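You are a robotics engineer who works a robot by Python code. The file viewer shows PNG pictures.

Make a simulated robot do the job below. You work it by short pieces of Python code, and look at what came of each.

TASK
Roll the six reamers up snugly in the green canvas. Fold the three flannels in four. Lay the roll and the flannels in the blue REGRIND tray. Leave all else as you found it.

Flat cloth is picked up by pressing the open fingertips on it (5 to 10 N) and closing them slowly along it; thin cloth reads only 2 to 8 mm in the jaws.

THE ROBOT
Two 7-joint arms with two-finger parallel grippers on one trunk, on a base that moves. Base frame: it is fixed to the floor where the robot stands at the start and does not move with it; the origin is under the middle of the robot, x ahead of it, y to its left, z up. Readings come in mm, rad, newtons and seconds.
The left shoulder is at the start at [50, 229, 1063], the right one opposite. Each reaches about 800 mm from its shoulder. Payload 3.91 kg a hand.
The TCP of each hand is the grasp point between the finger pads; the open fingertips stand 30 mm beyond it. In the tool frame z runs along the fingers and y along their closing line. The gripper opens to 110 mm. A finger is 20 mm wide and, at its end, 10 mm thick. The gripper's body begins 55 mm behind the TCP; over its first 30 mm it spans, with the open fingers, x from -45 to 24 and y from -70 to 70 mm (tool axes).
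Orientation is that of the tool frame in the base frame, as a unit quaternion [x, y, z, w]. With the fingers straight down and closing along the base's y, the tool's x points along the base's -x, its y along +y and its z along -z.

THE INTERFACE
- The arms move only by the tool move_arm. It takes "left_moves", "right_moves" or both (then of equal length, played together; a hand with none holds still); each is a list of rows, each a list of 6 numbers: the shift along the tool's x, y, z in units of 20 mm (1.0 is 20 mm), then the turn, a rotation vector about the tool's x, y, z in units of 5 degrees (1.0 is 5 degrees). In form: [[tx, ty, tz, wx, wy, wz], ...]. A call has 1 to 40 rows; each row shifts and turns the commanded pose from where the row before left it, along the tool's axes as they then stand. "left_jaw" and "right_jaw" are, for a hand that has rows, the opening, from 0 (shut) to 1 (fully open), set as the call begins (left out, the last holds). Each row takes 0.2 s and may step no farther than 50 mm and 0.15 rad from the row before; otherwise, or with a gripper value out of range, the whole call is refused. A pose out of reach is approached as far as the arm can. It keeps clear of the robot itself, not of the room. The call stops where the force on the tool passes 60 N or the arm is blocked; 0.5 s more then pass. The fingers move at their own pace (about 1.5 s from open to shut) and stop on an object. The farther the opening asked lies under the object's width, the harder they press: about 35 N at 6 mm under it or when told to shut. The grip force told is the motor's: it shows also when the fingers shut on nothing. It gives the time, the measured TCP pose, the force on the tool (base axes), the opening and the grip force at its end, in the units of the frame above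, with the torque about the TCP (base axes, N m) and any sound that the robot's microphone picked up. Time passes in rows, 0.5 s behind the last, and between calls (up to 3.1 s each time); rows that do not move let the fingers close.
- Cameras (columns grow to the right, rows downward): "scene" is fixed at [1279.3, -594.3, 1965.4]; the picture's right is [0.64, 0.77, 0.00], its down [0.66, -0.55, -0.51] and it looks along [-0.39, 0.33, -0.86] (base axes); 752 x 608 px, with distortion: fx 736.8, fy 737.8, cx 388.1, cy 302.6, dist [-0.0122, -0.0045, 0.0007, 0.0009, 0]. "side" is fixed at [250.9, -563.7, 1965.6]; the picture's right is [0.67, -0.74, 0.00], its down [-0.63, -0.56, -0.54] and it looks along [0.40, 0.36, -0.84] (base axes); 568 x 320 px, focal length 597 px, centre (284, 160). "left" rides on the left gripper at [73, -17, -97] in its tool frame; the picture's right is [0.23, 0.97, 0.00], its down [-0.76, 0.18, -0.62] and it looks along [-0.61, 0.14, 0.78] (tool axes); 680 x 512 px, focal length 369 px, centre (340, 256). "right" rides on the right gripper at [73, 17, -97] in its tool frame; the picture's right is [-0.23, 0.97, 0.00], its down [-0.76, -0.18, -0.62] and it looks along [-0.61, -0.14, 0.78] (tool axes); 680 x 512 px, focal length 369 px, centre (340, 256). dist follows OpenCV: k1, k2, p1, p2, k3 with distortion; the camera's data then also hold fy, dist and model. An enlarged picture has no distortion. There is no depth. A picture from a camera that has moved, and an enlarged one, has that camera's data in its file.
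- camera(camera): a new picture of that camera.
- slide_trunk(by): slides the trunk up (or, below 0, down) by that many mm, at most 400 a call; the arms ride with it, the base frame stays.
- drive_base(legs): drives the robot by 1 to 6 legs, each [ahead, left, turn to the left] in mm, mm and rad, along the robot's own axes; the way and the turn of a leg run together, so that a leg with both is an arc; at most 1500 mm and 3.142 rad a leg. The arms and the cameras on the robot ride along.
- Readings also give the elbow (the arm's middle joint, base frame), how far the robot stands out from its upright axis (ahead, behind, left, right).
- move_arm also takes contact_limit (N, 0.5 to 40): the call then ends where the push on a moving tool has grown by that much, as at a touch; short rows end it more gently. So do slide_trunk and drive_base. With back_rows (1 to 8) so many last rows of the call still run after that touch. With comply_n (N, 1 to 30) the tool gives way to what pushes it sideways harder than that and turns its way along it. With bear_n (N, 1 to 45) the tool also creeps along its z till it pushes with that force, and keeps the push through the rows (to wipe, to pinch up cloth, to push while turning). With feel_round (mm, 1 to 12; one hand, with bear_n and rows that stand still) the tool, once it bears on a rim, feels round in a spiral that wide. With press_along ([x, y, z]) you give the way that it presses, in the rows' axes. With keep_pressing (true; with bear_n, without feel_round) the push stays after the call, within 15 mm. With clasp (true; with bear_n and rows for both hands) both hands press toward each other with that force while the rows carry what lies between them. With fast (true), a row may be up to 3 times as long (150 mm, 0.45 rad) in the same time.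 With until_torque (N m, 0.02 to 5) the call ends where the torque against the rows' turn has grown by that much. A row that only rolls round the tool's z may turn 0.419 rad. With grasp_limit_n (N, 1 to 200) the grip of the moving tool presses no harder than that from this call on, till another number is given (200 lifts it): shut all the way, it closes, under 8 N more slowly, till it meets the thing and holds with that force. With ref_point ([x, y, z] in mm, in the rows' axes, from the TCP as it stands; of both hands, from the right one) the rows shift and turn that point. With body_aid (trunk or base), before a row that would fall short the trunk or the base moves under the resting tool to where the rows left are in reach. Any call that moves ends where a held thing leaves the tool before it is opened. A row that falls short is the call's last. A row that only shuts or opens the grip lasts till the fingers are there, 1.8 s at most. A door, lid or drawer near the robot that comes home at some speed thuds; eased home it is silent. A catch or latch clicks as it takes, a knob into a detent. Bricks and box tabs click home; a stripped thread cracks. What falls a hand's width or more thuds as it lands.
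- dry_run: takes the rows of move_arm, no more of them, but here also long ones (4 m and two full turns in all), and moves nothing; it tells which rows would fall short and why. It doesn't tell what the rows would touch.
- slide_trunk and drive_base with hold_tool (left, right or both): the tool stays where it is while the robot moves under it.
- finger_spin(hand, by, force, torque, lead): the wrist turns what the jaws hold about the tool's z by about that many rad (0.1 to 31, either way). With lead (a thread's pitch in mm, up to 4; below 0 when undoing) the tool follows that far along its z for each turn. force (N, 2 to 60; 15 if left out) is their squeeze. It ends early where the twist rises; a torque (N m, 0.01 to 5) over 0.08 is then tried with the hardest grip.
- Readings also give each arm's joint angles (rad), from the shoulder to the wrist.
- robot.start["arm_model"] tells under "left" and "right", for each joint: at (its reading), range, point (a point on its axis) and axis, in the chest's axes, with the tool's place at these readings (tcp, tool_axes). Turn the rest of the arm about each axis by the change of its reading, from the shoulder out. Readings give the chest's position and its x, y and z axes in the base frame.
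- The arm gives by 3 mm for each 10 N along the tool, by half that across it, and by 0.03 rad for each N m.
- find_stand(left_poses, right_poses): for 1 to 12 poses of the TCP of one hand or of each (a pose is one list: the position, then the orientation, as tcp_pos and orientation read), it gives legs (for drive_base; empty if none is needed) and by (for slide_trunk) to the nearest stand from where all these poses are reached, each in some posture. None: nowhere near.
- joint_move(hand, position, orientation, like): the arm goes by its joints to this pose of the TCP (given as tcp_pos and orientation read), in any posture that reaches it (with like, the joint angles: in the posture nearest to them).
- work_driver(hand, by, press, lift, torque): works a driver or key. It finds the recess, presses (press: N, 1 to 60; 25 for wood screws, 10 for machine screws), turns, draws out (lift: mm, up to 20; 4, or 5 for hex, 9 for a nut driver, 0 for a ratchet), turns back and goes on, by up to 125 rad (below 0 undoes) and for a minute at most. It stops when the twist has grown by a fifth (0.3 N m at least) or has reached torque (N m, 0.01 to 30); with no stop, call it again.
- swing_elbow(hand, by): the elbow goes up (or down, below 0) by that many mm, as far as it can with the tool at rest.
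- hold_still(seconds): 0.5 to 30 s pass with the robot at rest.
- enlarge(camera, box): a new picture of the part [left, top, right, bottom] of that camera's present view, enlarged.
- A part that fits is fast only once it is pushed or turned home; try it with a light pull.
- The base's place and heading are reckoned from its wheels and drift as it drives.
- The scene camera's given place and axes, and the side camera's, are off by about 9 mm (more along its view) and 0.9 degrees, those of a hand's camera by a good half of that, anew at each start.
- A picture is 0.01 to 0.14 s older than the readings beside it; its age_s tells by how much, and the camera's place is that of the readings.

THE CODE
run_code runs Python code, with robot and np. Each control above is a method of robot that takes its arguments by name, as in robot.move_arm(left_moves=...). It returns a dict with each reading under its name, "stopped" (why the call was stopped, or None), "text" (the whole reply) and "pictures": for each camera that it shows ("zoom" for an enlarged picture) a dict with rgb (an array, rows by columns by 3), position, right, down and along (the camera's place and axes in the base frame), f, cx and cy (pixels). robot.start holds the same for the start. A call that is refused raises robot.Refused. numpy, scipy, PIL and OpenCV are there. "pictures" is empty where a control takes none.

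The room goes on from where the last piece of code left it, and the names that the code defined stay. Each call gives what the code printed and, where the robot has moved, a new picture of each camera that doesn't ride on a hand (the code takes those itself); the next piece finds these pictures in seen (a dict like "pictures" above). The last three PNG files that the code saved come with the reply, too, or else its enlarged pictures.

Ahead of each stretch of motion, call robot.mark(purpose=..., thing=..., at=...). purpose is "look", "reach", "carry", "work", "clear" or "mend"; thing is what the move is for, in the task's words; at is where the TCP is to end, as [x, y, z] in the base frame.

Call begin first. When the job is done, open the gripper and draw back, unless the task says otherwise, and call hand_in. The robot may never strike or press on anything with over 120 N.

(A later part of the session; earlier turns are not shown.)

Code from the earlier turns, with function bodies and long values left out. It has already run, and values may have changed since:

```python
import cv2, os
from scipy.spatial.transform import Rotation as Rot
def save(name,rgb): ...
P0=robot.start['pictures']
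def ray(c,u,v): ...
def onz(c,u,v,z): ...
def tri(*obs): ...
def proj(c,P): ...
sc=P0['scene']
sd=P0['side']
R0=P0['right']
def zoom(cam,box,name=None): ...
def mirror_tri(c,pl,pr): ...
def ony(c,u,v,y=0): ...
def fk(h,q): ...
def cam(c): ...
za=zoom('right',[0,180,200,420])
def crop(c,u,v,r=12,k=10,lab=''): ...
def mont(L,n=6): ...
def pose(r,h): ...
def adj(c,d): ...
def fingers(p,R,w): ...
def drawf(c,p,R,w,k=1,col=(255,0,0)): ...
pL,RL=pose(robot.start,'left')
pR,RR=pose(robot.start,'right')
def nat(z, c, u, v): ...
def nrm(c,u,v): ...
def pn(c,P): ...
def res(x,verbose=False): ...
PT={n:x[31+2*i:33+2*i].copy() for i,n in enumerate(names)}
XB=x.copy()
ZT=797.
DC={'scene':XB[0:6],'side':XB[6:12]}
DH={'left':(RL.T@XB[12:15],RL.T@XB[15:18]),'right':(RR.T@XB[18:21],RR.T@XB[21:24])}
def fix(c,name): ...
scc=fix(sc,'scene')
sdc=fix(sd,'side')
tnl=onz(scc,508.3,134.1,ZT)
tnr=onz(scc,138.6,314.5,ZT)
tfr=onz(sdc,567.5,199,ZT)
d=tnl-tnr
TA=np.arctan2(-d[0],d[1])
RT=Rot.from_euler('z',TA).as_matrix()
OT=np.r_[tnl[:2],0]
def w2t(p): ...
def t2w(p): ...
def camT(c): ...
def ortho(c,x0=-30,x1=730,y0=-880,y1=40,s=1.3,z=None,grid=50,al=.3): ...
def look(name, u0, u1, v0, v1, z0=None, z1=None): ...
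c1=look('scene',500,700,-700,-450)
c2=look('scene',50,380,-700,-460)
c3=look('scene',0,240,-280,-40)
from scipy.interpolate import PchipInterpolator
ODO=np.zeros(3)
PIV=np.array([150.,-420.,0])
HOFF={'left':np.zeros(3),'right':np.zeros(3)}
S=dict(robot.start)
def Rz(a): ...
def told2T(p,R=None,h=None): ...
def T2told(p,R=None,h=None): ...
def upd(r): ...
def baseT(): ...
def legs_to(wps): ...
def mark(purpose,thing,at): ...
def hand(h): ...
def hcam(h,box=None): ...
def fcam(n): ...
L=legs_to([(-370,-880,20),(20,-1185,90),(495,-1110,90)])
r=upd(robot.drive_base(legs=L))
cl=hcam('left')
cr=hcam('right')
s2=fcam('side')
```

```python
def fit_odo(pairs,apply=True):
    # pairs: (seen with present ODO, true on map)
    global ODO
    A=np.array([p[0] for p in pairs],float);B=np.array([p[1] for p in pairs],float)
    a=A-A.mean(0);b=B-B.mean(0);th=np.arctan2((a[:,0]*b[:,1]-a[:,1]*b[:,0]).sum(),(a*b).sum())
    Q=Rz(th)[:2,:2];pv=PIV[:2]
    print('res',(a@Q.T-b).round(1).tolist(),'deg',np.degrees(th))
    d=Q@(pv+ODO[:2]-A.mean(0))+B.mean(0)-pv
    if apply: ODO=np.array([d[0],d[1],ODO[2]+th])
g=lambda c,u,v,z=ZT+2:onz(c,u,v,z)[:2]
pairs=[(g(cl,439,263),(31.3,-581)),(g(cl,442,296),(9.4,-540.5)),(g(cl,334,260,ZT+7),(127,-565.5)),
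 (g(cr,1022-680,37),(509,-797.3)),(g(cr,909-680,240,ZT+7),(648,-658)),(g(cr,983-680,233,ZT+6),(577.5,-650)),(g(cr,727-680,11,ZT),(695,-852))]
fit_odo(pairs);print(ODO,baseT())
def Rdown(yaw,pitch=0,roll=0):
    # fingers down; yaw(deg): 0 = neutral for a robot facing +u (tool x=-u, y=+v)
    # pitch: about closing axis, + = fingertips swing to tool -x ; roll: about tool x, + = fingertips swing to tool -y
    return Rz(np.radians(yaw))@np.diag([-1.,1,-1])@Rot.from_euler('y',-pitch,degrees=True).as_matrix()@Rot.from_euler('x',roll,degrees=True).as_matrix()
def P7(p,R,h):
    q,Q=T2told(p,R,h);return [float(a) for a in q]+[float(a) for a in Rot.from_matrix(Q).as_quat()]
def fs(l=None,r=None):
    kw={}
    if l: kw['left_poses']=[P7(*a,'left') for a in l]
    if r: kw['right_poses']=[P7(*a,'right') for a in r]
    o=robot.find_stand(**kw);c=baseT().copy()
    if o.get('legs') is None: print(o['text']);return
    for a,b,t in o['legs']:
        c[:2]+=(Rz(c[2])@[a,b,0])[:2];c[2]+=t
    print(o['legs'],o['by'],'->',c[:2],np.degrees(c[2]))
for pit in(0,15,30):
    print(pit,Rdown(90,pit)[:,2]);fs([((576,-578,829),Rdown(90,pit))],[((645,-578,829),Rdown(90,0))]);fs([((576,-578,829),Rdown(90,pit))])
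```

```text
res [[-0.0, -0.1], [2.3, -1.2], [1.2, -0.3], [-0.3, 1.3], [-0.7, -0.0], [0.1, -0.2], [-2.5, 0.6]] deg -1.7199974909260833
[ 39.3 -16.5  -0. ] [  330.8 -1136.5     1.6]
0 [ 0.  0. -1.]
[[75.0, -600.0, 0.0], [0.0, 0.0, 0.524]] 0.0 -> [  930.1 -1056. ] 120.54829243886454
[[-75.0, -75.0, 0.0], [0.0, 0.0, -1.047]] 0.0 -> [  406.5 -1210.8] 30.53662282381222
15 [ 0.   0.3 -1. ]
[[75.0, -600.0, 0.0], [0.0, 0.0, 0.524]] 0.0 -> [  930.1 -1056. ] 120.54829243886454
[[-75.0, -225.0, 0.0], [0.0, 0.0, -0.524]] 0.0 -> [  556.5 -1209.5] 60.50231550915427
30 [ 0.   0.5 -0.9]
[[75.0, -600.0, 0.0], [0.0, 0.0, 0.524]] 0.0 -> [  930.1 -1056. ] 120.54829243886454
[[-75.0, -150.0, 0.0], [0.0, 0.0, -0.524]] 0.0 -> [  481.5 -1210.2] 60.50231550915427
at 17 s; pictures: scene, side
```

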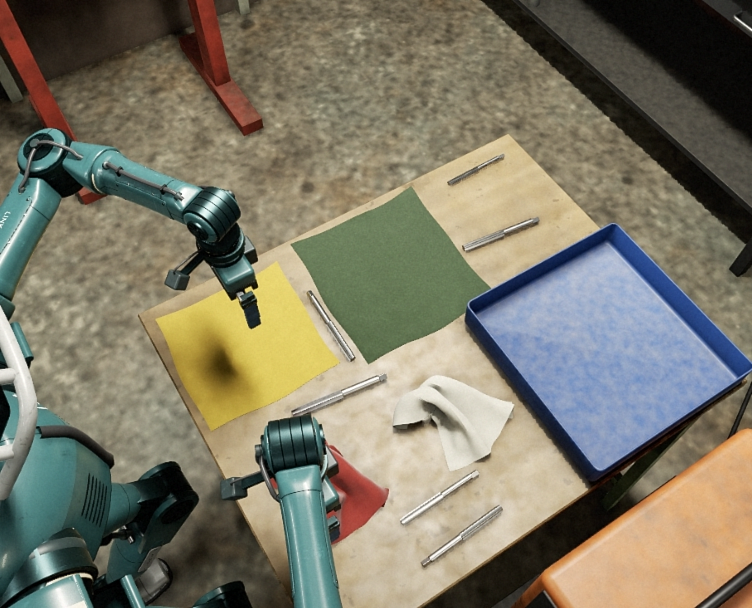

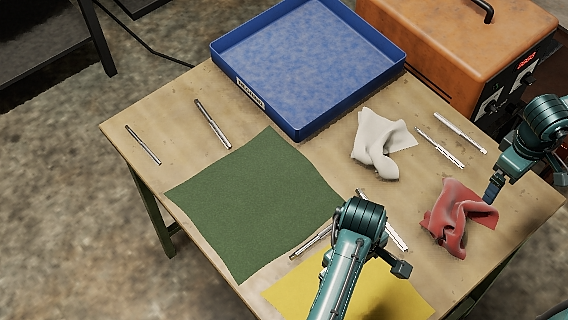

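```python
from scipy.spatial.transform import Slerp
def ang(A,B): return np.linalg.norm(Rot.from_matrix(A.T@B).as_rotvec())
def plan(keys,step=40,rstep=.13,n=None,lin=False,ease=True):
    # keys: {hand:[(p,R),...]} same count for each hand; returns the poses of each row
    K={h:[hand(h)]+[(np.array(p,float),R) for p,R in k] for h,k in keys.items()}
    m=len(next(iter(K.values())))
    st=np.broadcast_to(step,m-1)
    dt=[max(max(np.linalg.norm(k[i+1][0]-k[i][0])/st[i],ang(k[i][1],k[i+1][1])/rstep,.3) for k in K.values()) for i in range(m-1)]
    T=np.r_[0,np.cumsum(dt)]
    N=n or int(np.ceil(T[-1]*(1.15 if ease else 1)))
    while True:
        s=np.arange(1,N+1)/N
        if ease and N>3:
            w=np.ones(N);w[0]=w[-1]=.5;s=np.cumsum(w)/w.sum()
        t=np.minimum(s*T[-1],T[-1]);out={};ok=True
        for h,k in K.items():
            P=np.array([a[0] for a in k])
            pp=np.stack([np.interp(t,T,P[:,j]) for j in range(3)],1) if lin or m==2 else PchipInterpolator(T,P)(t)
            RR=Slerp(T,Rot.from_matrix([a[1] for a in k]))(t).as_matrix()
            out[h]=list(zip(pp,RR));q=[k[0]]+out[h]
            ok&=all(np.linalg.norm(a[0]-b[0])<49 and ang(a[1],b[1])<.148 for a,b in zip(q,q[1:]))
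        if ok: return out
        N+=1
def rows(h,poses,start=None):
    p,R=start or hand(h);out=[]
    for q,Q in poses:
        out.append([float(a) for a in np.r_[R.T@(q-p)/20,np.degrees(Rot.from_matrix(R.T@Q).as_rotvec())/5]]);p,R=q,Q
    return out
def brief(r,hs=('left','right')):
    for h in hs:
        p,R=hand(h);f=Rz(ODO[2])@RT.T@np.array(S[h+'_wrist_force'])
        print(h,p,'z',R[:,2].round(2).tolist(),'F',f,'w',S[h+'_gripper_width'],'g',S[h+'_grip_force'])
    ex=[l for l in r['text'].split('\n') if not l.startswith(('left_','right_','chest','stands','robot x','trunk','time_s'))]
    print('t',S['time_s'],ex)
def play(pl,jl=None,jr=None,pre=0,post=0,dry=False,extra=None,**kw):
    a={}
    for h,j in(('left',jl),('right',jr)):
        if h in pl:
            a[h+'_moves']=[[0.]*6]*pre+rows(h,pl[h])+[[0.]*6]*post+(extra or [])
            if j is not None and not dry: a[h+'_jaw']=float(j)/110
    if dry:
        o=robot.dry_run(**a);print(len(next(iter(a.values()))),'rows:',o['text']);return o
    r=upd(robot.move_arm(**a,**kw));brief(r,list(pl));return r
def go(l=None,r=None,jl=None,jr=None,step=40,rstep=.13,n=None,lin=False,ease=True,**kw):
    keys={h:k for h,k in(('left',l),('right',r)) if k}
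    return play(plan(keys,step,rstep,n,lin,ease),jl,jr,**kw)
def still(hs,n,jl=None,jr=None,**kw):
    a={h+'_moves':[[0.]*6]*n for h in hs}
    if jl is not None: a['left_jaw']=jl/110
    if jr is not None: a['right_jaw']=jr/110
    r=upd(robot.move_arm(**a,**kw));brief(r,hs);return r
ZG=ZT+30
R6=Rdown(91.8)
go(r=[((645.5,-578,ZG+25),R6)],dry=True)
go(r=[((645.5,-578,ZG),R6)],dry=True)
mark('reach','reamer',(645.5,-578,ZG+2))
go(r=[((615,-610,ZG+70),R6),((645.5,-578,ZG+25),R6)],jr=40)
cr=hcam('right');save('a.png',np.hstack([cr['rgb'],cv2.resize(ortho(cr,560,720,-700,-487,3.2,ZT+6.5,10),(680,512))]))
```

```text
8 rows: every row is in reach
9 rows: every row is in reach
right [ 645.4 -577.9  852.1] z [-0.0, 0.0, -1.0] F [-0.1 -0.2  0.2] w 40.5 g 0.0
t 18.6 ["right joints allow a turn about the tool's z of: [5.76, -0.175]", 'stops so far: 1']
at 19 s; pictures: scene, side, a.png
```

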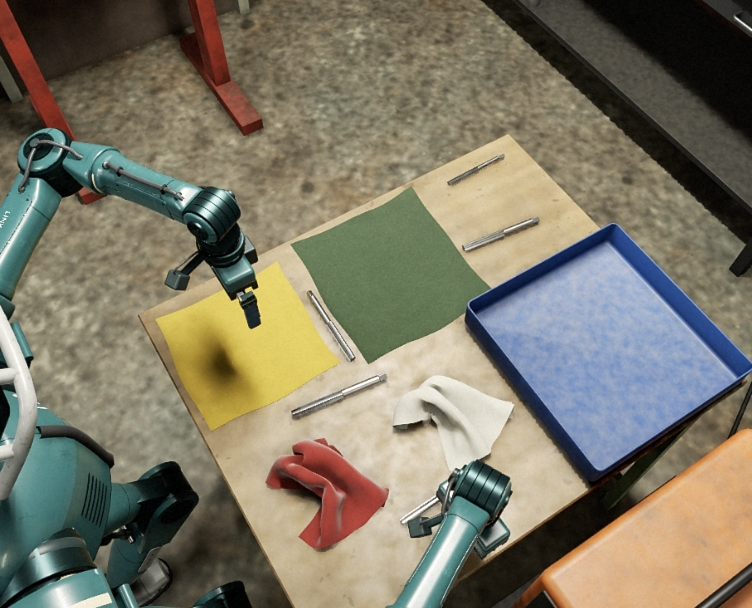

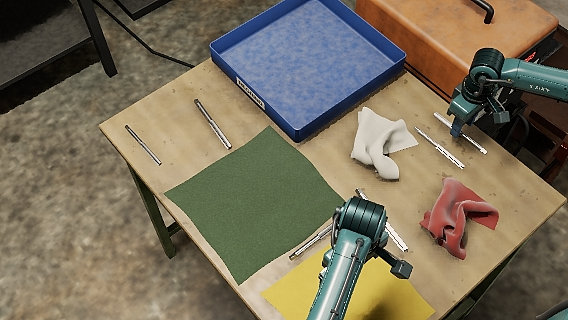

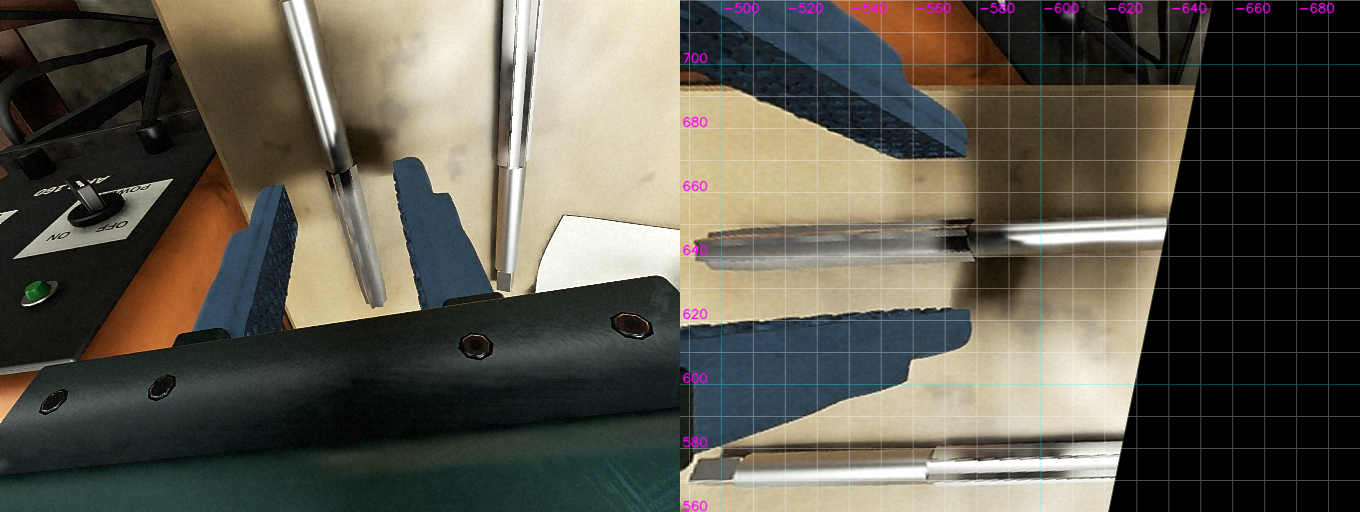

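```python
r=go(r=[((645,-577,ZG-8),R6)],step=6,ease=False,contact_limit=4,back_rows=1,extra=[[0,0,-.1,0,0,0]])
print(r['stopped'])
```

```text
right [ 644.5 -577.9  834.7] z [0.01, 0.0, -1.0] F [-0.1 -0.1  0.2] w 40.5 g 0.0
t 20.7 ["right joints allow a turn about the tool's z of: [5.76, -0.175]", 'a touch in row 5; it went on from row 7', 'stops so far: 1']
None
at 21 s; pictures: scene, side
```

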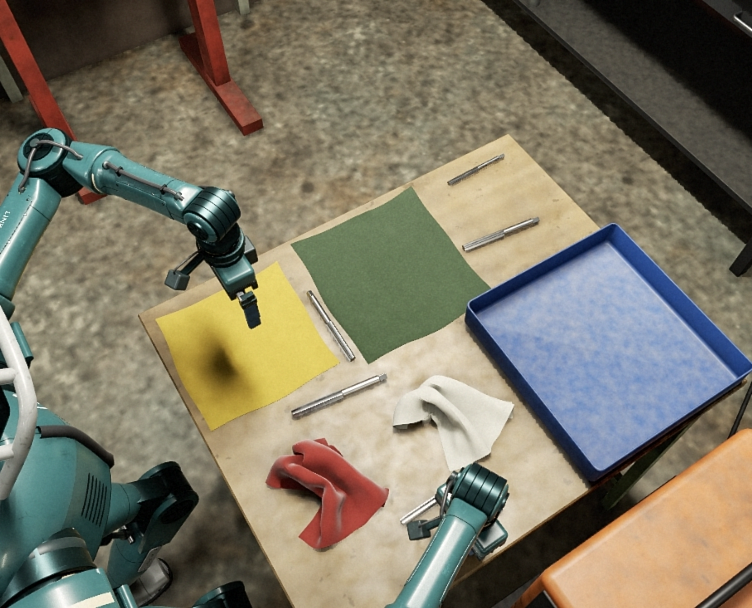

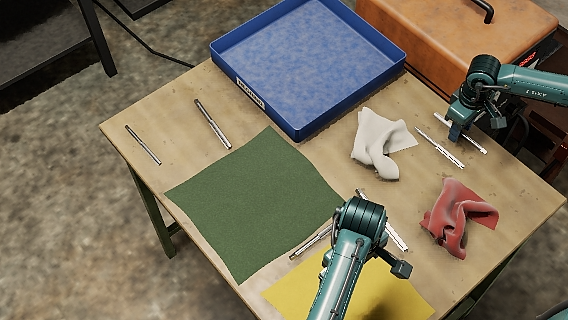

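```python
still(['right'],3,jr=3)
cr=hcam('right');save('a.png',cr['rgb'])
if 8<S['right_gripper_width']<16:
    mark('carry','reamer',(560,-740,960))
    go(r=[((644,-585,900),R6),((560,-740,960),Rdown(90))])
    cr2=hcam('right');save('a.png',np.hstack([cr['rgb'],cr2['rgb']]))
print(S['right_joint angles'],S['right_moment'])
```

```text
right [ 644.6 -577.9  834.8] z [0.01, 0.0, -1.0] F [-0.2 -0.1  0.3] w 12.6 g 33.6
t 21.9 ["right joints allow a turn about the tool's z of: [5.76, -0.175]", 'stops so far: 1']
right [ 561.3 -739.8  960.5] z [-0.01, 0.0, -1.0] F [-0.1 -0.  -1.2] w 12.6 g 33.5
t 24.3 ["right joints allow a turn about the tool's z of: [5.061, -0.873]", 'stops so far: 1']
[1.824, 1.011, -1.581, 2.023, -1.356, 1.688, -2.112] [0.01, -0.02, 0.01]
at 24 s; pictures: scene, side, a.png
```

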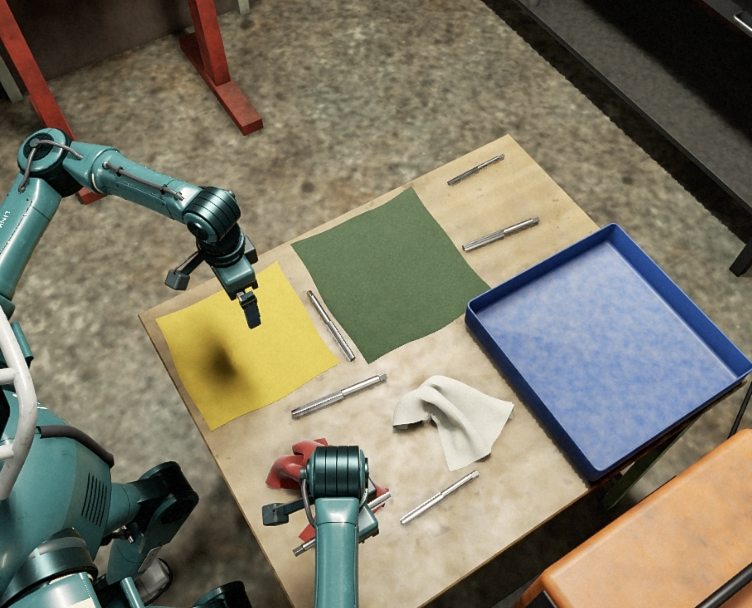

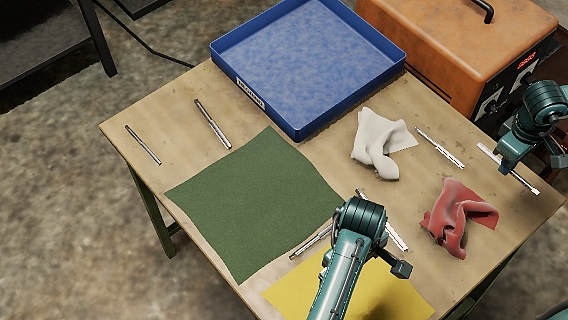

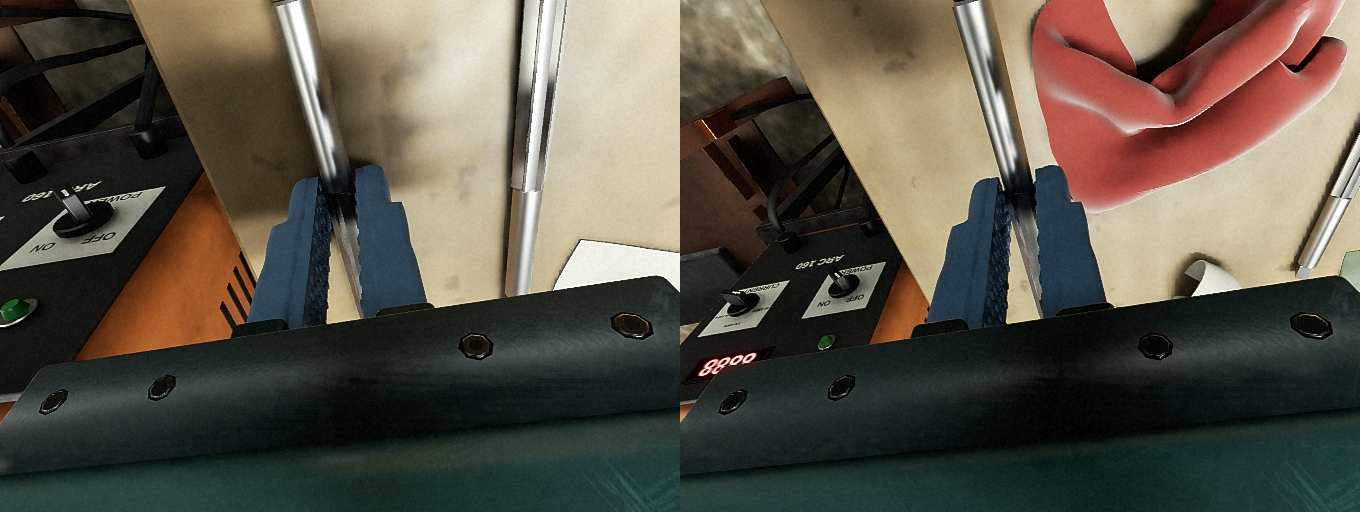

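```python
L=legs_to([(340,-1195,88),(355,-1208,40)]);print(L)
mark('reach','reamer',(576,-578,835))
r=upd(robot.drive_base(legs=L));brief(r);print(baseT(),np.degrees(baseT()[2]))
cl=hcam('left');cr=hcam('right')
save('a.png',np.hstack([cl['rgb'],cr['rgb']]))
ZT=800.
save('b.png',ortho(cl,250,730,-900,-350,2))
```

```text
[[-58.345980575423056, -9.96335340243446, -0.04407486896016155], [-5.261267934102404, -19.753341328139182, -0.8377580409572781]]
left [ 585.7 -800.   967.1] z [0.0, -0.01, -1.0] F [ 0.1  0.3 -0.2] w 110.1 g 0.0
right [  808.  -1143.9   960.3] z [-0.0, 0.0, -1.0] F [ 0.  -0.1 -0.9] w 12.6 g 33.1
t 27.5 ['stops so far: 1']
[  350.  -1208.7     0.7] 38.558031955643735
at 28 s; pictures: scene, side, a.png, b.png
```

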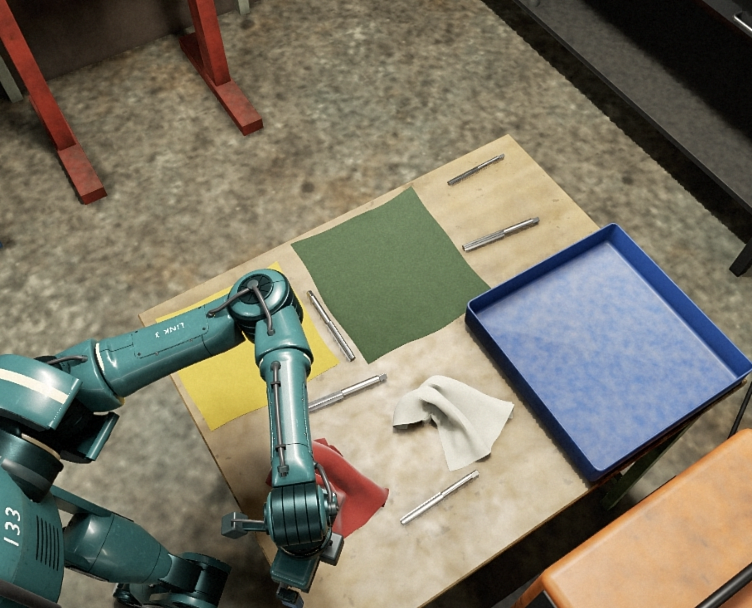

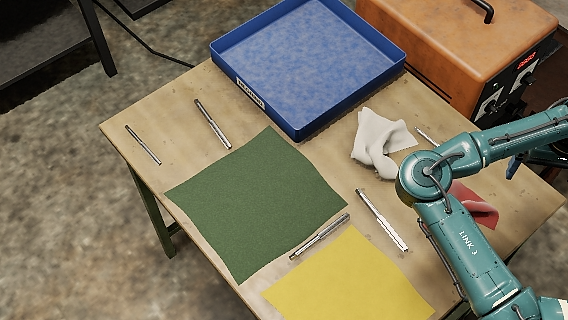

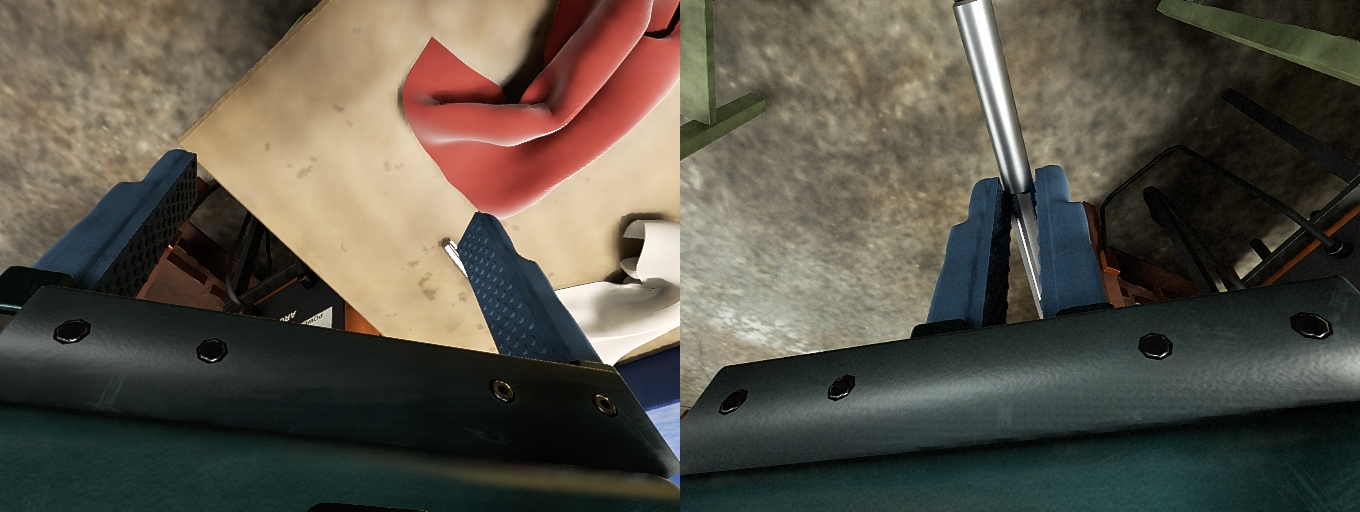

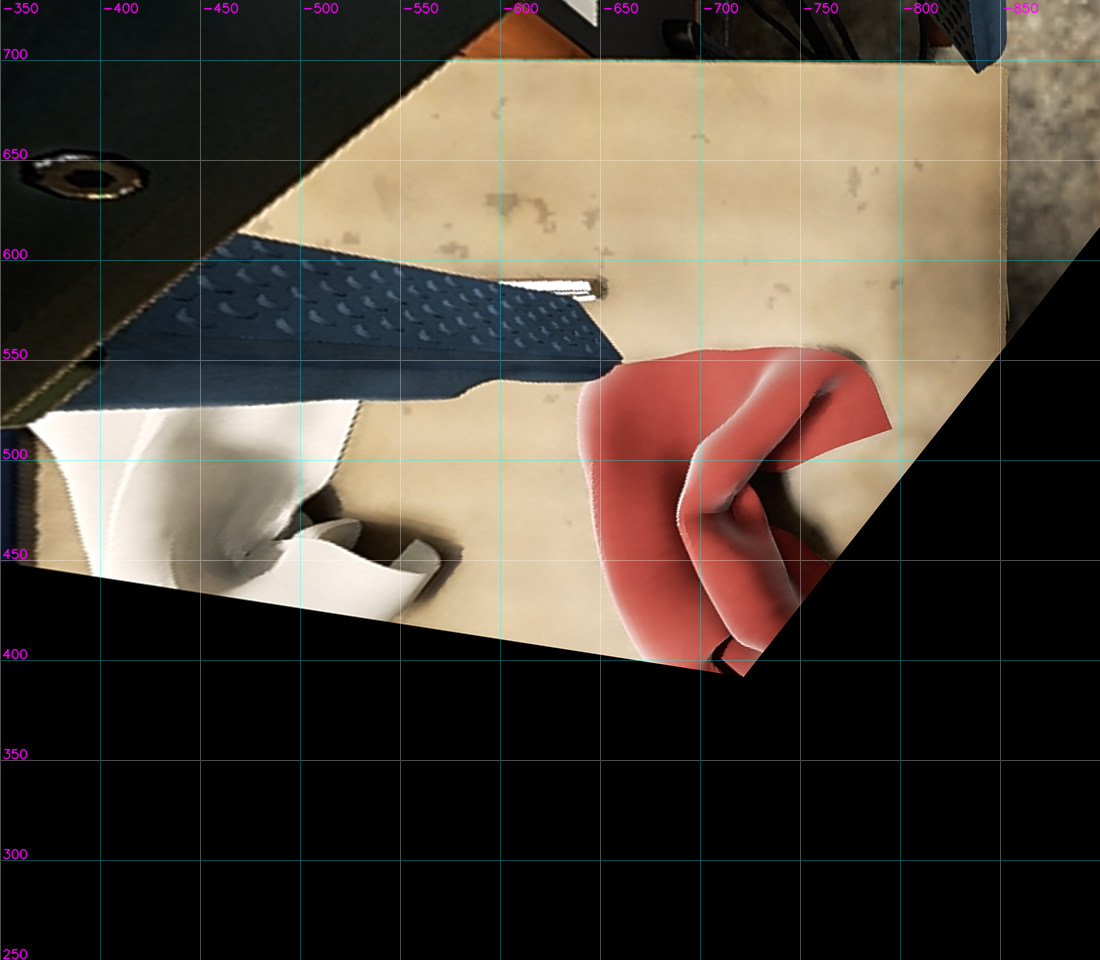

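```python
for n in DC: DC[n]=DC[n].copy();DC[n][2]+=3
fit_odo([((515.7,-796),(509,-797.3)),((584.5,-650),(577.5,-650)),((697,-852),(694,-852)),((700.5,-600),(694,-600))])
ZG=ZT+30
R5=Rdown(90.9)
k=[((579,-610,ZG+70),R5),((576.3,-578,ZG+22),R5)]
o=go(l=k,dry=True)
mark('reach','reamer',(576,-578,ZG+2))
if 'every row' in o['text']:
    go(l=k,jl=36)
    cl=hcam('left');save('a.png',np.hstack([cl['rgb'],cv2.resize(ortho(cl,500,660,-700,-487,3.2,ZT+6,10),(680,512))]))
```

```text
res [[1.6, -0.0], [0.5, -0.7], [-1.6, 0.3], [-0.4, 0.4]] deg 0.5199454898276
10 rows: every row is in reach
left [ 576.2 -578.   851.5] z [-0.0, -0.0, -1.0] F [0. 0. 0.] w 36.3 g 0.1
t 29.9 ["left joints allow a turn about the tool's z of: [4.189, -1.745]", 'stops so far: 1']
at 30 s; pictures: scene, side, a.png
```

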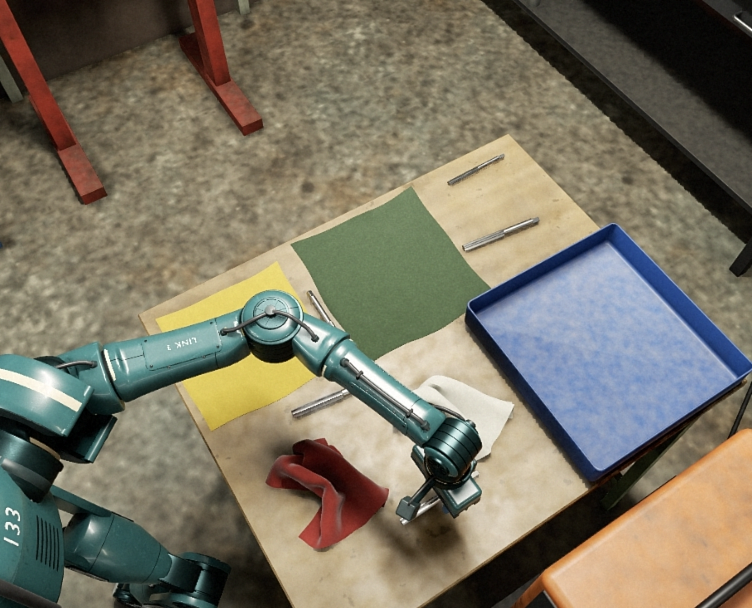

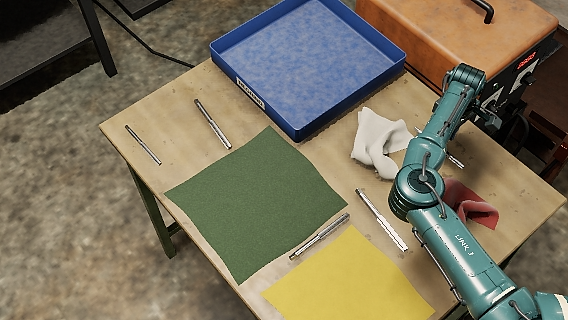

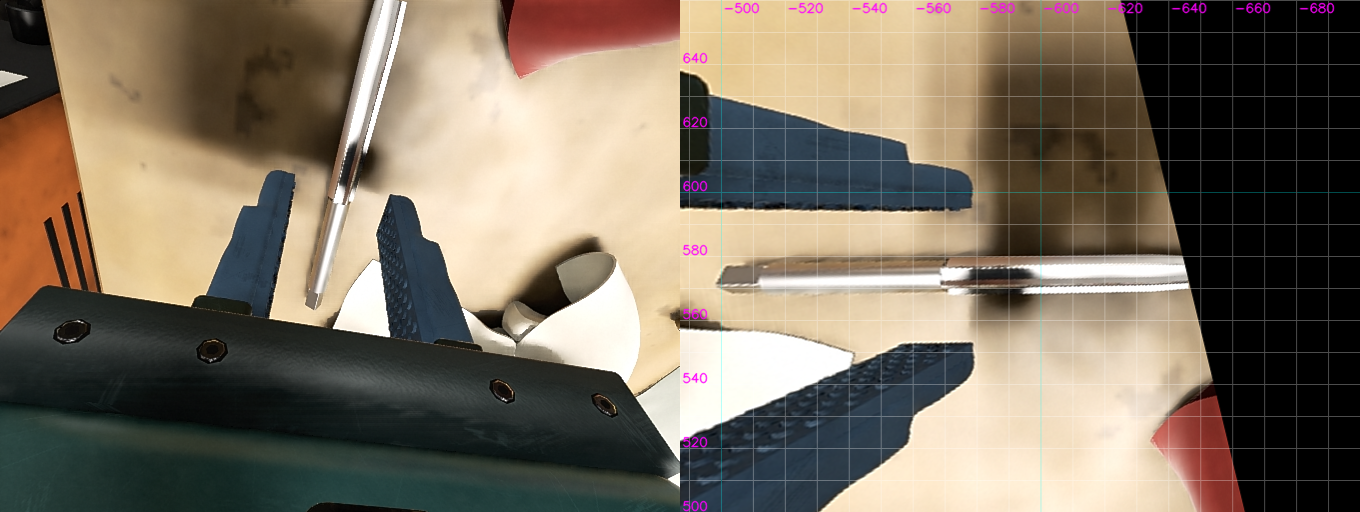

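```python
r=go(l=[((575,-577,ZG-6),R5)],step=6,ease=False,contact_limit=4,back_rows=1,extra=[[0,0,-.1,0,0,0]])
still(['left'],3,jl=3)
if 8<S['left_gripper_width']<16:
    mark('carry','reamer',(540,-800,965))
    go(l=[((573,-585,900),R5),((540,-800,965),Rdown(38))])
    cl=hcam('left');save('a.png',cl['rgb'])
print(S['left_joint angles'])
```

```text
left [ 575.4 -577.5  826.9] z [-0.0, 0.0, -1.0] F [ 0.  -0.1  0.6] w 36.3 g 0.4
t 31.5 ["left joints allow a turn about the tool's z of: [4.189, -1.745]", 'stops so far: 1']
left [ 575.5 -577.5  826.9] z [-0.0, 0.0, -1.0] F [ 0.2 -0.2  0.1] w 11.4 g 30.1
t 32.7 ["left joints allow a turn about the tool's z of: [4.189, -1.745]", 'stops so far: 1']
left [ 540.1 -799.6  965.3] z [-0.0, -0.0, -1.0] F [-0.   0.4 -1. ] w 11.4 g 29.9
t 35.4 ["left joints allow a turn about the tool's z of: [4.014, -1.92]", 'stops so far: 1']
[1.799, 0.881, -1.545, 1.969, 1.789, -1.698, 1.086]
at 35 s; pictures: scene, side, a.png
```

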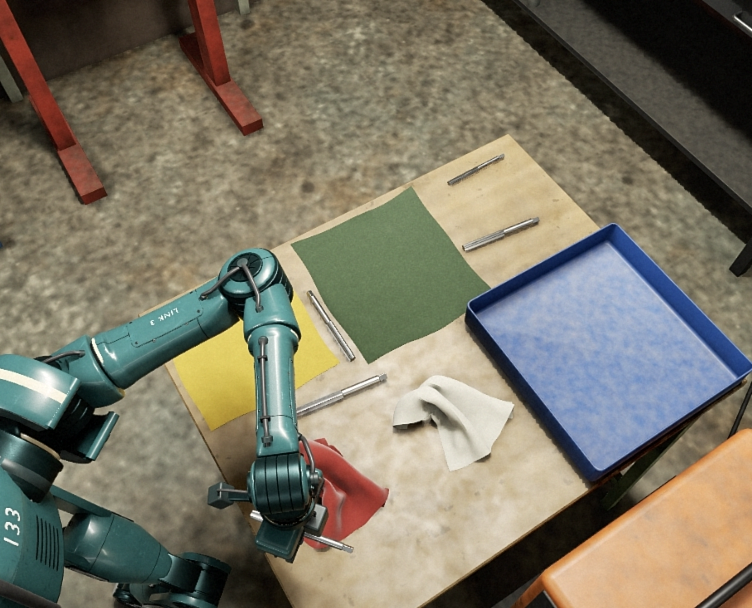

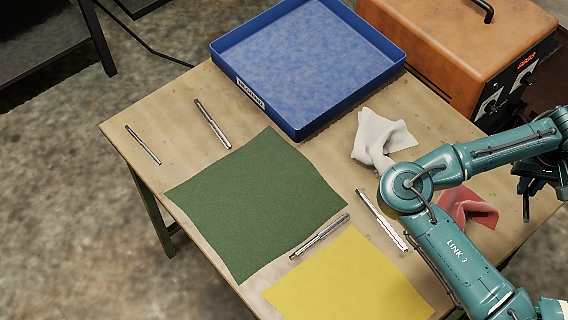

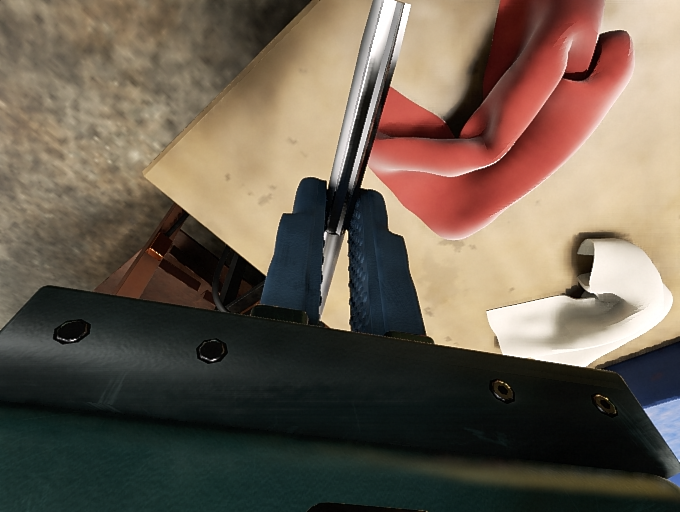

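```python
L=legs_to([(-160,-1220,36),(-400,-880,5),(-240,-403,0)]);print(L)
mark('carry','reamers',(150,-403,960))
r=upd(robot.drive_base(legs=L));brief(r);print(baseT(),np.degrees(baseT()[2]))
cl=hcam('left');cr=hcam('right')
save('a.png',np.hstack([cl['rgb'],cr['rgb']]))
save('b.png',np.hstack([ortho(cl,-30,400,-450,30,1.5),ortho(cr,-30,400,-880,-400,1.5)]))
```

```text
[[-408.43490692474654, 303.2663524074183, -0.05372084072559902], [-107.03155247997023, 407.4702339542898, -0.5410520681182421], [180.71149930002017, 469.7159310025484, -0.08726646259971647]]
left [ 173.5 -215.7  965.1] z [0.0, -0.0, -1.0] F [ 0.3  0.2 -0.9] w 11.4 g 30.1
right [ 167.3 -650.5  960. ] z [-0.0, 0.01, -1.0] F [ 0.1  0.1 -1.1] w 12.6 g 32.6
t 46.5 ['stops so far: 1']
[-234.6 -420.9    0. ] 0.46062205365384923
at 46 s; pictures: scene, side, a.png, b.png
```

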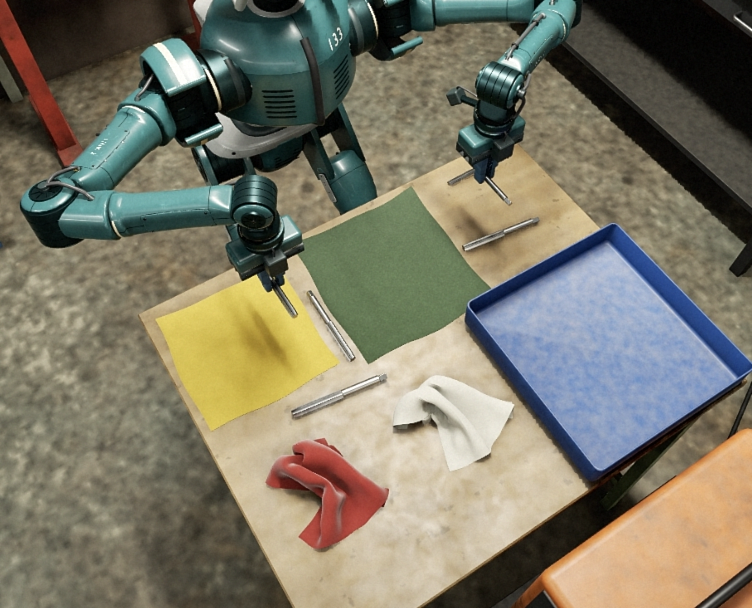

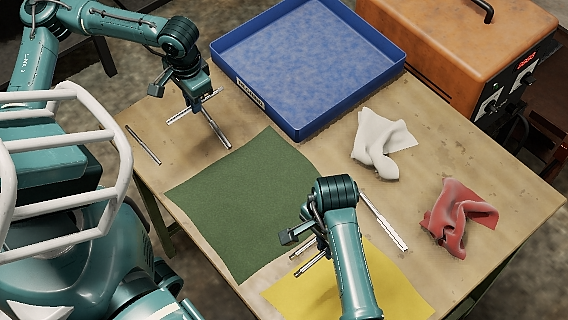

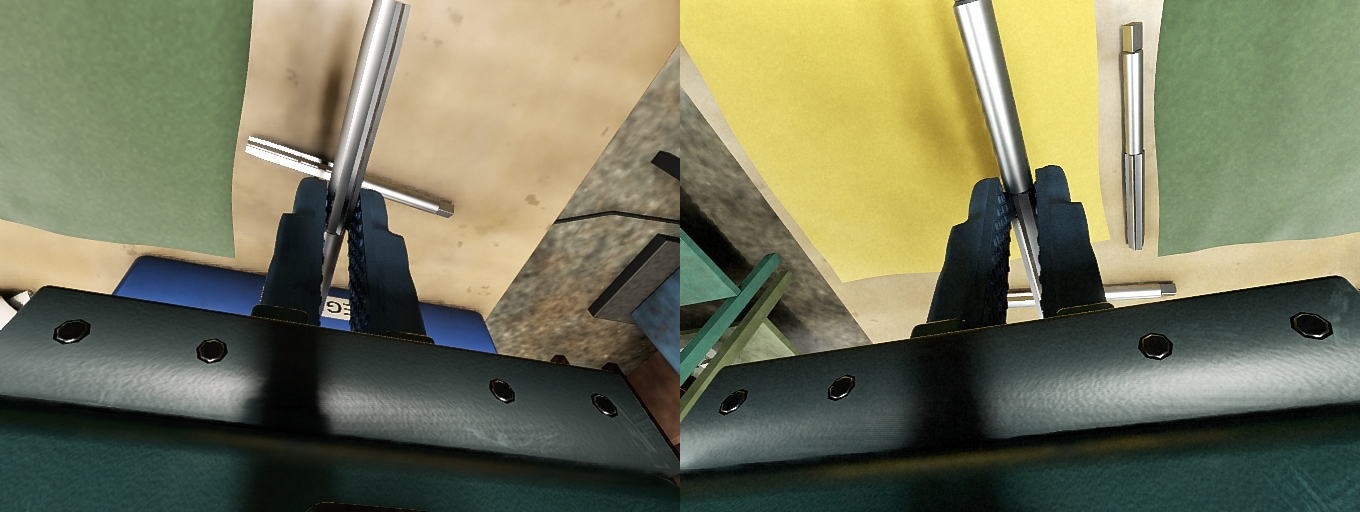

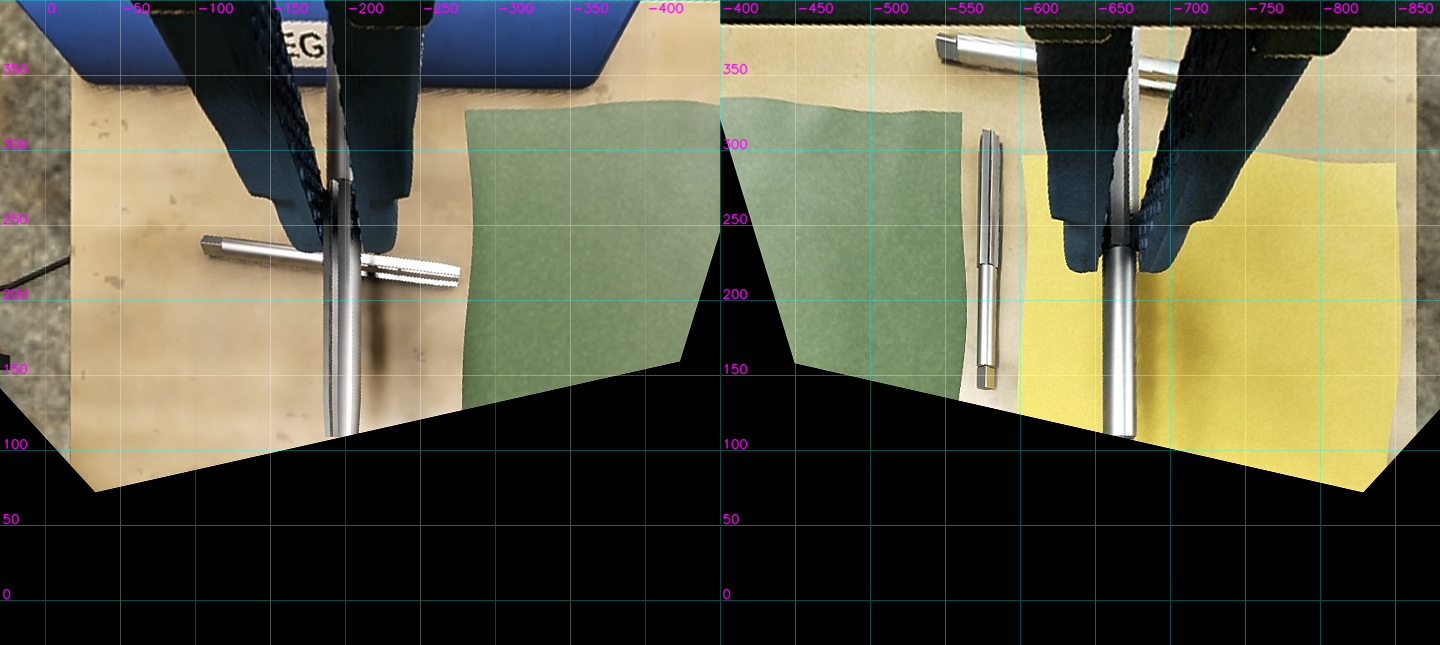

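```python
g=lambda c,u,v,z=None:onz(c,u,v,ZT+2 if z is None else z)[:2]
pairs=[(g(cl,453,210,ZT+7),(220,-92.5)),(g(cl,246,146,ZT+7),(200,-263)),(g(cr,1160-680,256),(312.7,-548.2)),(g(cr,841-680,283),(279.4,-837.6)),(g(cr,1110-680,239),(283.6,-588.2)),(g(cr,1132-680,23,ZT+7),(127,-565.5)),(g(cr,1175-680,288,ZT+7),(350,-534))]
fit_odo(pairs);print(ODO,baseT(),np.degrees(baseT()[2]))
cl=hcam('left');print('canvas far-left',g(cl,234,258))
import shutil,importlib.util
print([ (n,shutil.which(n)) for n in('gcc','cc','clang','g++')],[(n,bool(importlib.util.find_spec(n))) for n in('numba','matplotlib')])
```

```text
res [[-0.9, -3.1], [2.1, 1.0], [-1.1, 1.6], [-0.0, 0.7], [-0.2, 0.0], [1.1, -0.1], [-0.9, -0.1]] deg 0.1275974708087855
[19.5 -7.4 -0. ] [-246.  -408.5    0. ] 0.5882195244626347
canvas far-left [ 312.9 -266.5]
[('gcc', None), ('cc', None), ('clang', None), ('g++', None)] [('numba', False), ('matplotlib', False)]
at 46 s; pictures: none, as the robot has not moved
```

```python
VC=-407.
RW=Rdown(-90)
k=[((205,-450,ZG+65),Rdown(-75)),((215,VC,ZG+20),RW)]
o=go(r=k,dry=True)
mark('carry','reamer',(215,VC,ZG+4))
if 'every row' in o['text']:
    go(r=k)
    go(r=[((215,VC,ZG-4),RW)],step=5,ease=False,contact_limit=3)
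    print(S['right_joint angles'])
    cr=hcam('right');save('a.png',cr['rgb'])
```

```text
14 rows: every row is in reach
right [ 214.7 -406.8  850.3] z [0.01, 0.0, -1.0] F [-0.1 -0.1 -1.1] w 12.6 g 33.5
t 49.6 ["right joints allow a turn about the tool's z of: [3.316, -2.618]", 'stops so far: 1']
right [ 214.5 -407.   835. ] z [-0.0, 0.01, -1.0] F [-0.2 -0.   0.3] w 12.6 g 32.9
t 51.1 ["right joints allow a turn about the tool's z of: [3.316, -2.618]", 'stops so far: 1', "stopped in row 5 (right hand): the force on the tool changed by as much as was asked; the commanded pose now lies on the row's line, as far along as the tool got"]
[1.627, 0.244, -1.761, 1.536, -1.506, 1.389, -0.281]
at 51 s; pictures: scene, side, a.png
```

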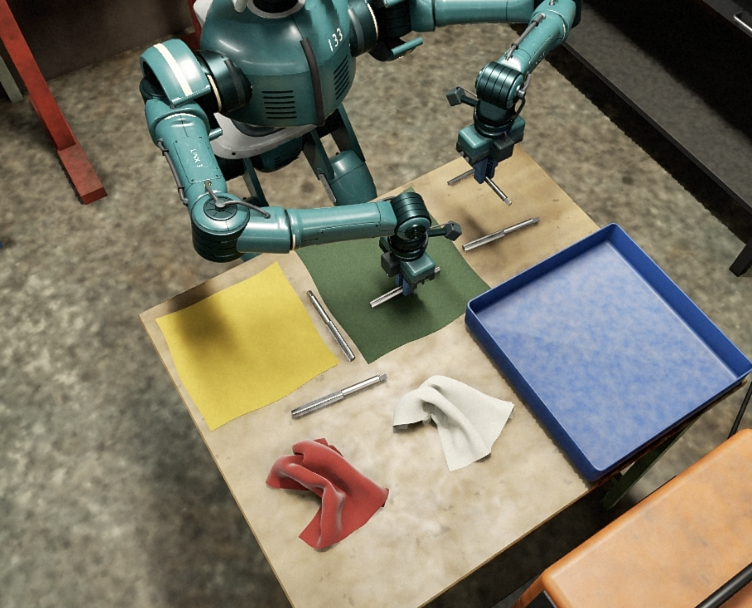

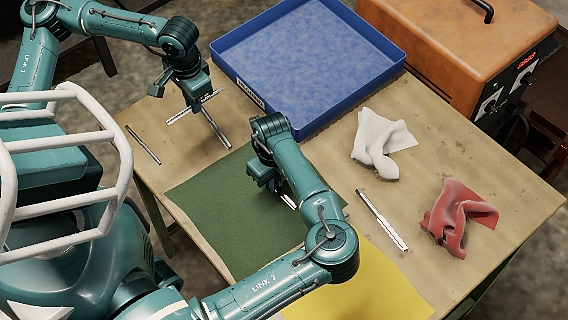

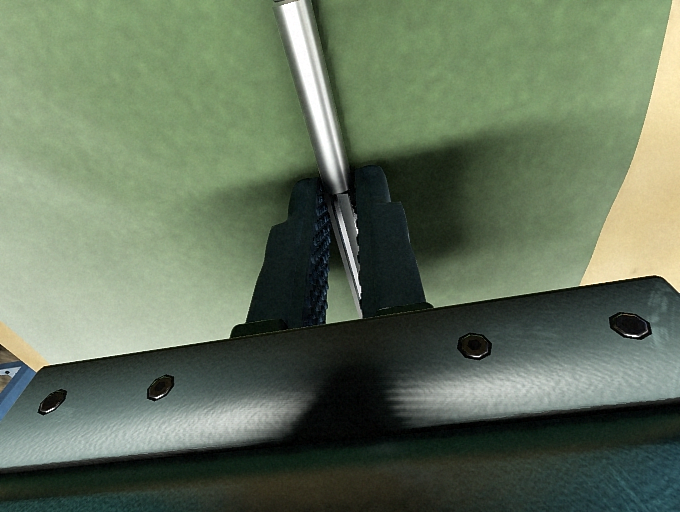

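```python
mark('clear','reamer',(215,VC,ZG+40))
still(['right'],2,jr=19)
R3=Rdown(-97.5)
pl_,Rl_=hand('left')
kr=[((216,VC-5,ZG+45),RW),((290,-540,ZG+70),R3),((338.5,-621,ZG+24),R3)]
kl=[(pl_+[3,-10,-5],Rdown(-8)),((185,-330,ZG+75),Rdown(-65)),((190,VC,ZG+16),RW)]
o=go(l=kl,r=kr,dry=True)
if 'every row' in o['text']:
    mark('carry','reamer',(190,VC,ZG))
    P=plan({'left':kl,'right':kr})
    play({h:P[h][:3] for h in P})
    play({h:P[h][3:] for h in P},jr=40)
    cl=hcam('left');cr=hcam('right')
    save('a.png',np.hstack([ortho(cl,130,270,-520,-320,3.2,ZT+7,10),ortho(cr,270,410,-730,-530,3.2,ZT+8,10)]))
```

```text
right [ 214.7 -406.8  834.9] z [-0.01, 0.0, -1.0] F [-0.2 -0.   0. ] w 19.5 g 0.1
t 51.9 ["right joints allow a turn about the tool's z of: [3.316, -2.618]", 'stops so far: 1']
14 rows: every row is in reach
left [ 168.  -227.9  953.2] z [-0.0, 0.0, -1.0] F [ 0.2  0.  -0.9] w 11.4 g 30.7
right [ 220.4 -424.2  884.3] z [0.0, -0.0, -1.0] F [0.  0.5 0.2] w 19.5 g 0.1
t 53.0 ["left joints allow a turn about the tool's z of: [3.84, -2.094]", "right joints allow a turn about the tool's z of: [3.316, -2.618]", 'stops so far: 1']
left [ 190.9 -407.   845.8] z [0.01, 0.0, -1.0] F [ 0.3  0.  -1. ] w 11.4 g 29.9
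right [ 339.3 -620.8  852.6] z [0.0, 0.0, -1.0] F [0.1 0.1 0.3] w 40.5 g 0.1
t 55.6 ["left joints allow a turn about the tool's z of: [2.793, -3.142]", "right joints allow a turn about the tool's z of: [3.84, -2.094]", 'stops so far: 1']
at 56 s; pictures: scene, side, a.png
```

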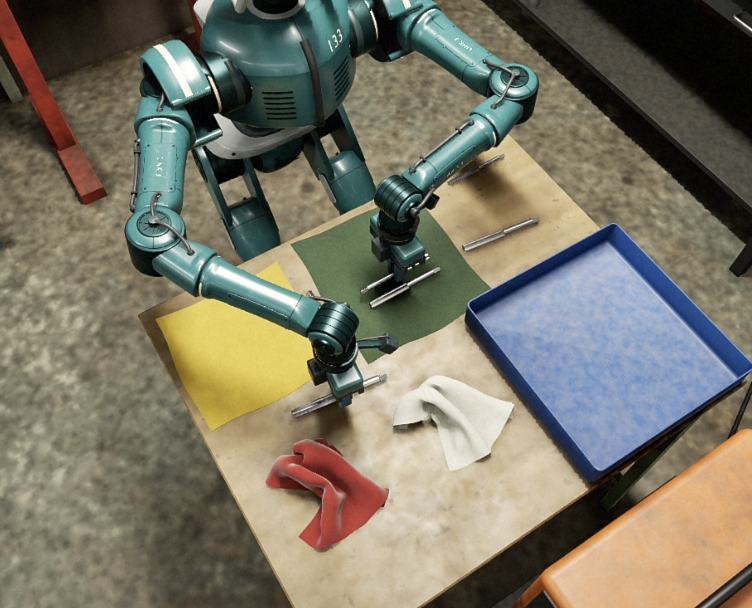

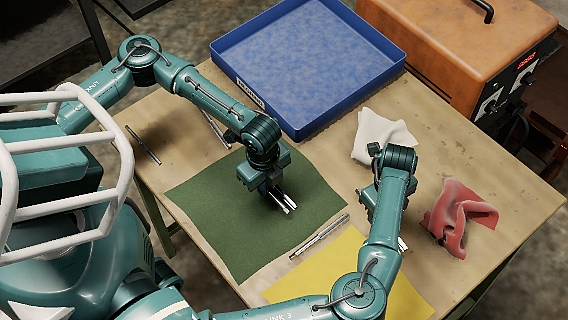

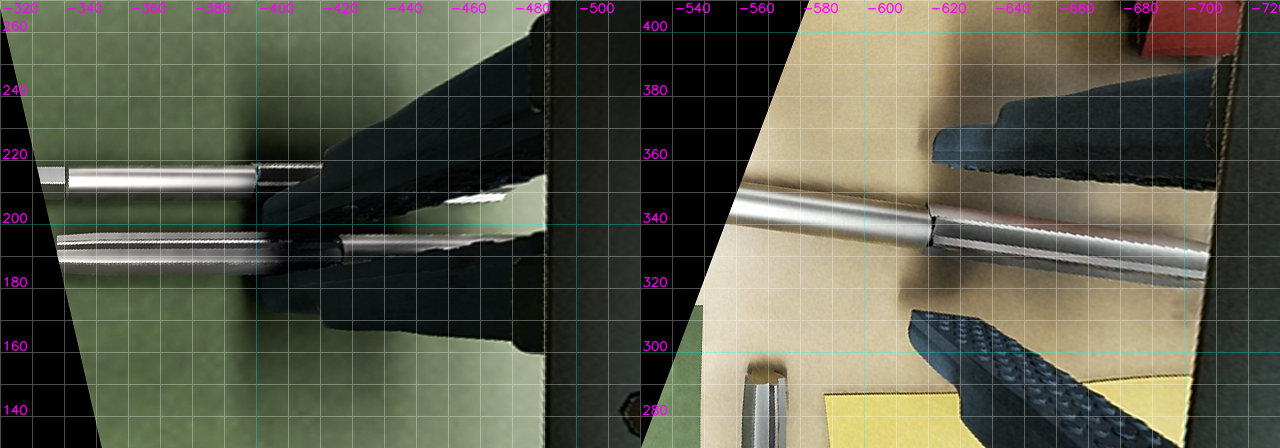

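```python
def lerp(h,p,R,n,hold=0):
    p0,R0=hand(h);s=np.arange(1,n+1)/n;RR=Slerp([0,1],Rot.from_matrix([R0,R]))(s).as_matrix()
    out=[(p0+(np.array(p,float)-p0)*a,Q) for a,Q in zip(s,RR)]
    return out+[out[-1]]*hold
play({'left':lerp('left',(188,VC,821),RW,6),'right':lerp('right',(338.5,-621,834),R3,3,3)},contact_limit=3)
mark('work','reamer',(338.5,-621,834))
still(['left','right'],3,jl=17,jr=6)
```

```text
left [ 188.7 -407.5  828.1] z [-0.0, -0.0, -1.0] F [0.  0.  0.8] w 11.4 g 29.7
right [ 338.3 -621.   834.5] z [-0.0, -0.01, -1.0] F [0.1 0.  0.4] w 40.5 g 0.0
t 57.5 ["left joints allow a turn about the tool's z of: [2.793, -3.142]", "right joints allow a turn about the tool's z of: [3.84, -2.094]", 'stops so far: 1', "stopped in row 6 (left hand): the force on the tool changed by as much as was asked; the commanded pose now lies on the row's line, as far along as the tool got"]
left [ 188.6 -407.5  828.2] z [-0.0, -0.0, -1.0] F [-0.1 -0.1  0.3] w 17.4 g 0.1
right [ 338.4 -621.1  834.6] z [-0.0, -0.01, -1.0] F [ 0.1 -0.4  0.5] w 15.9 g 31.7
t 63.0 ["left joints allow a turn about the tool's z of: [2.793, -3.142]", "right joints allow a turn about the tool's z of: [3.84, -2.094]", 'stops so far: 1']
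at 63 s; pictures: scene, side
```

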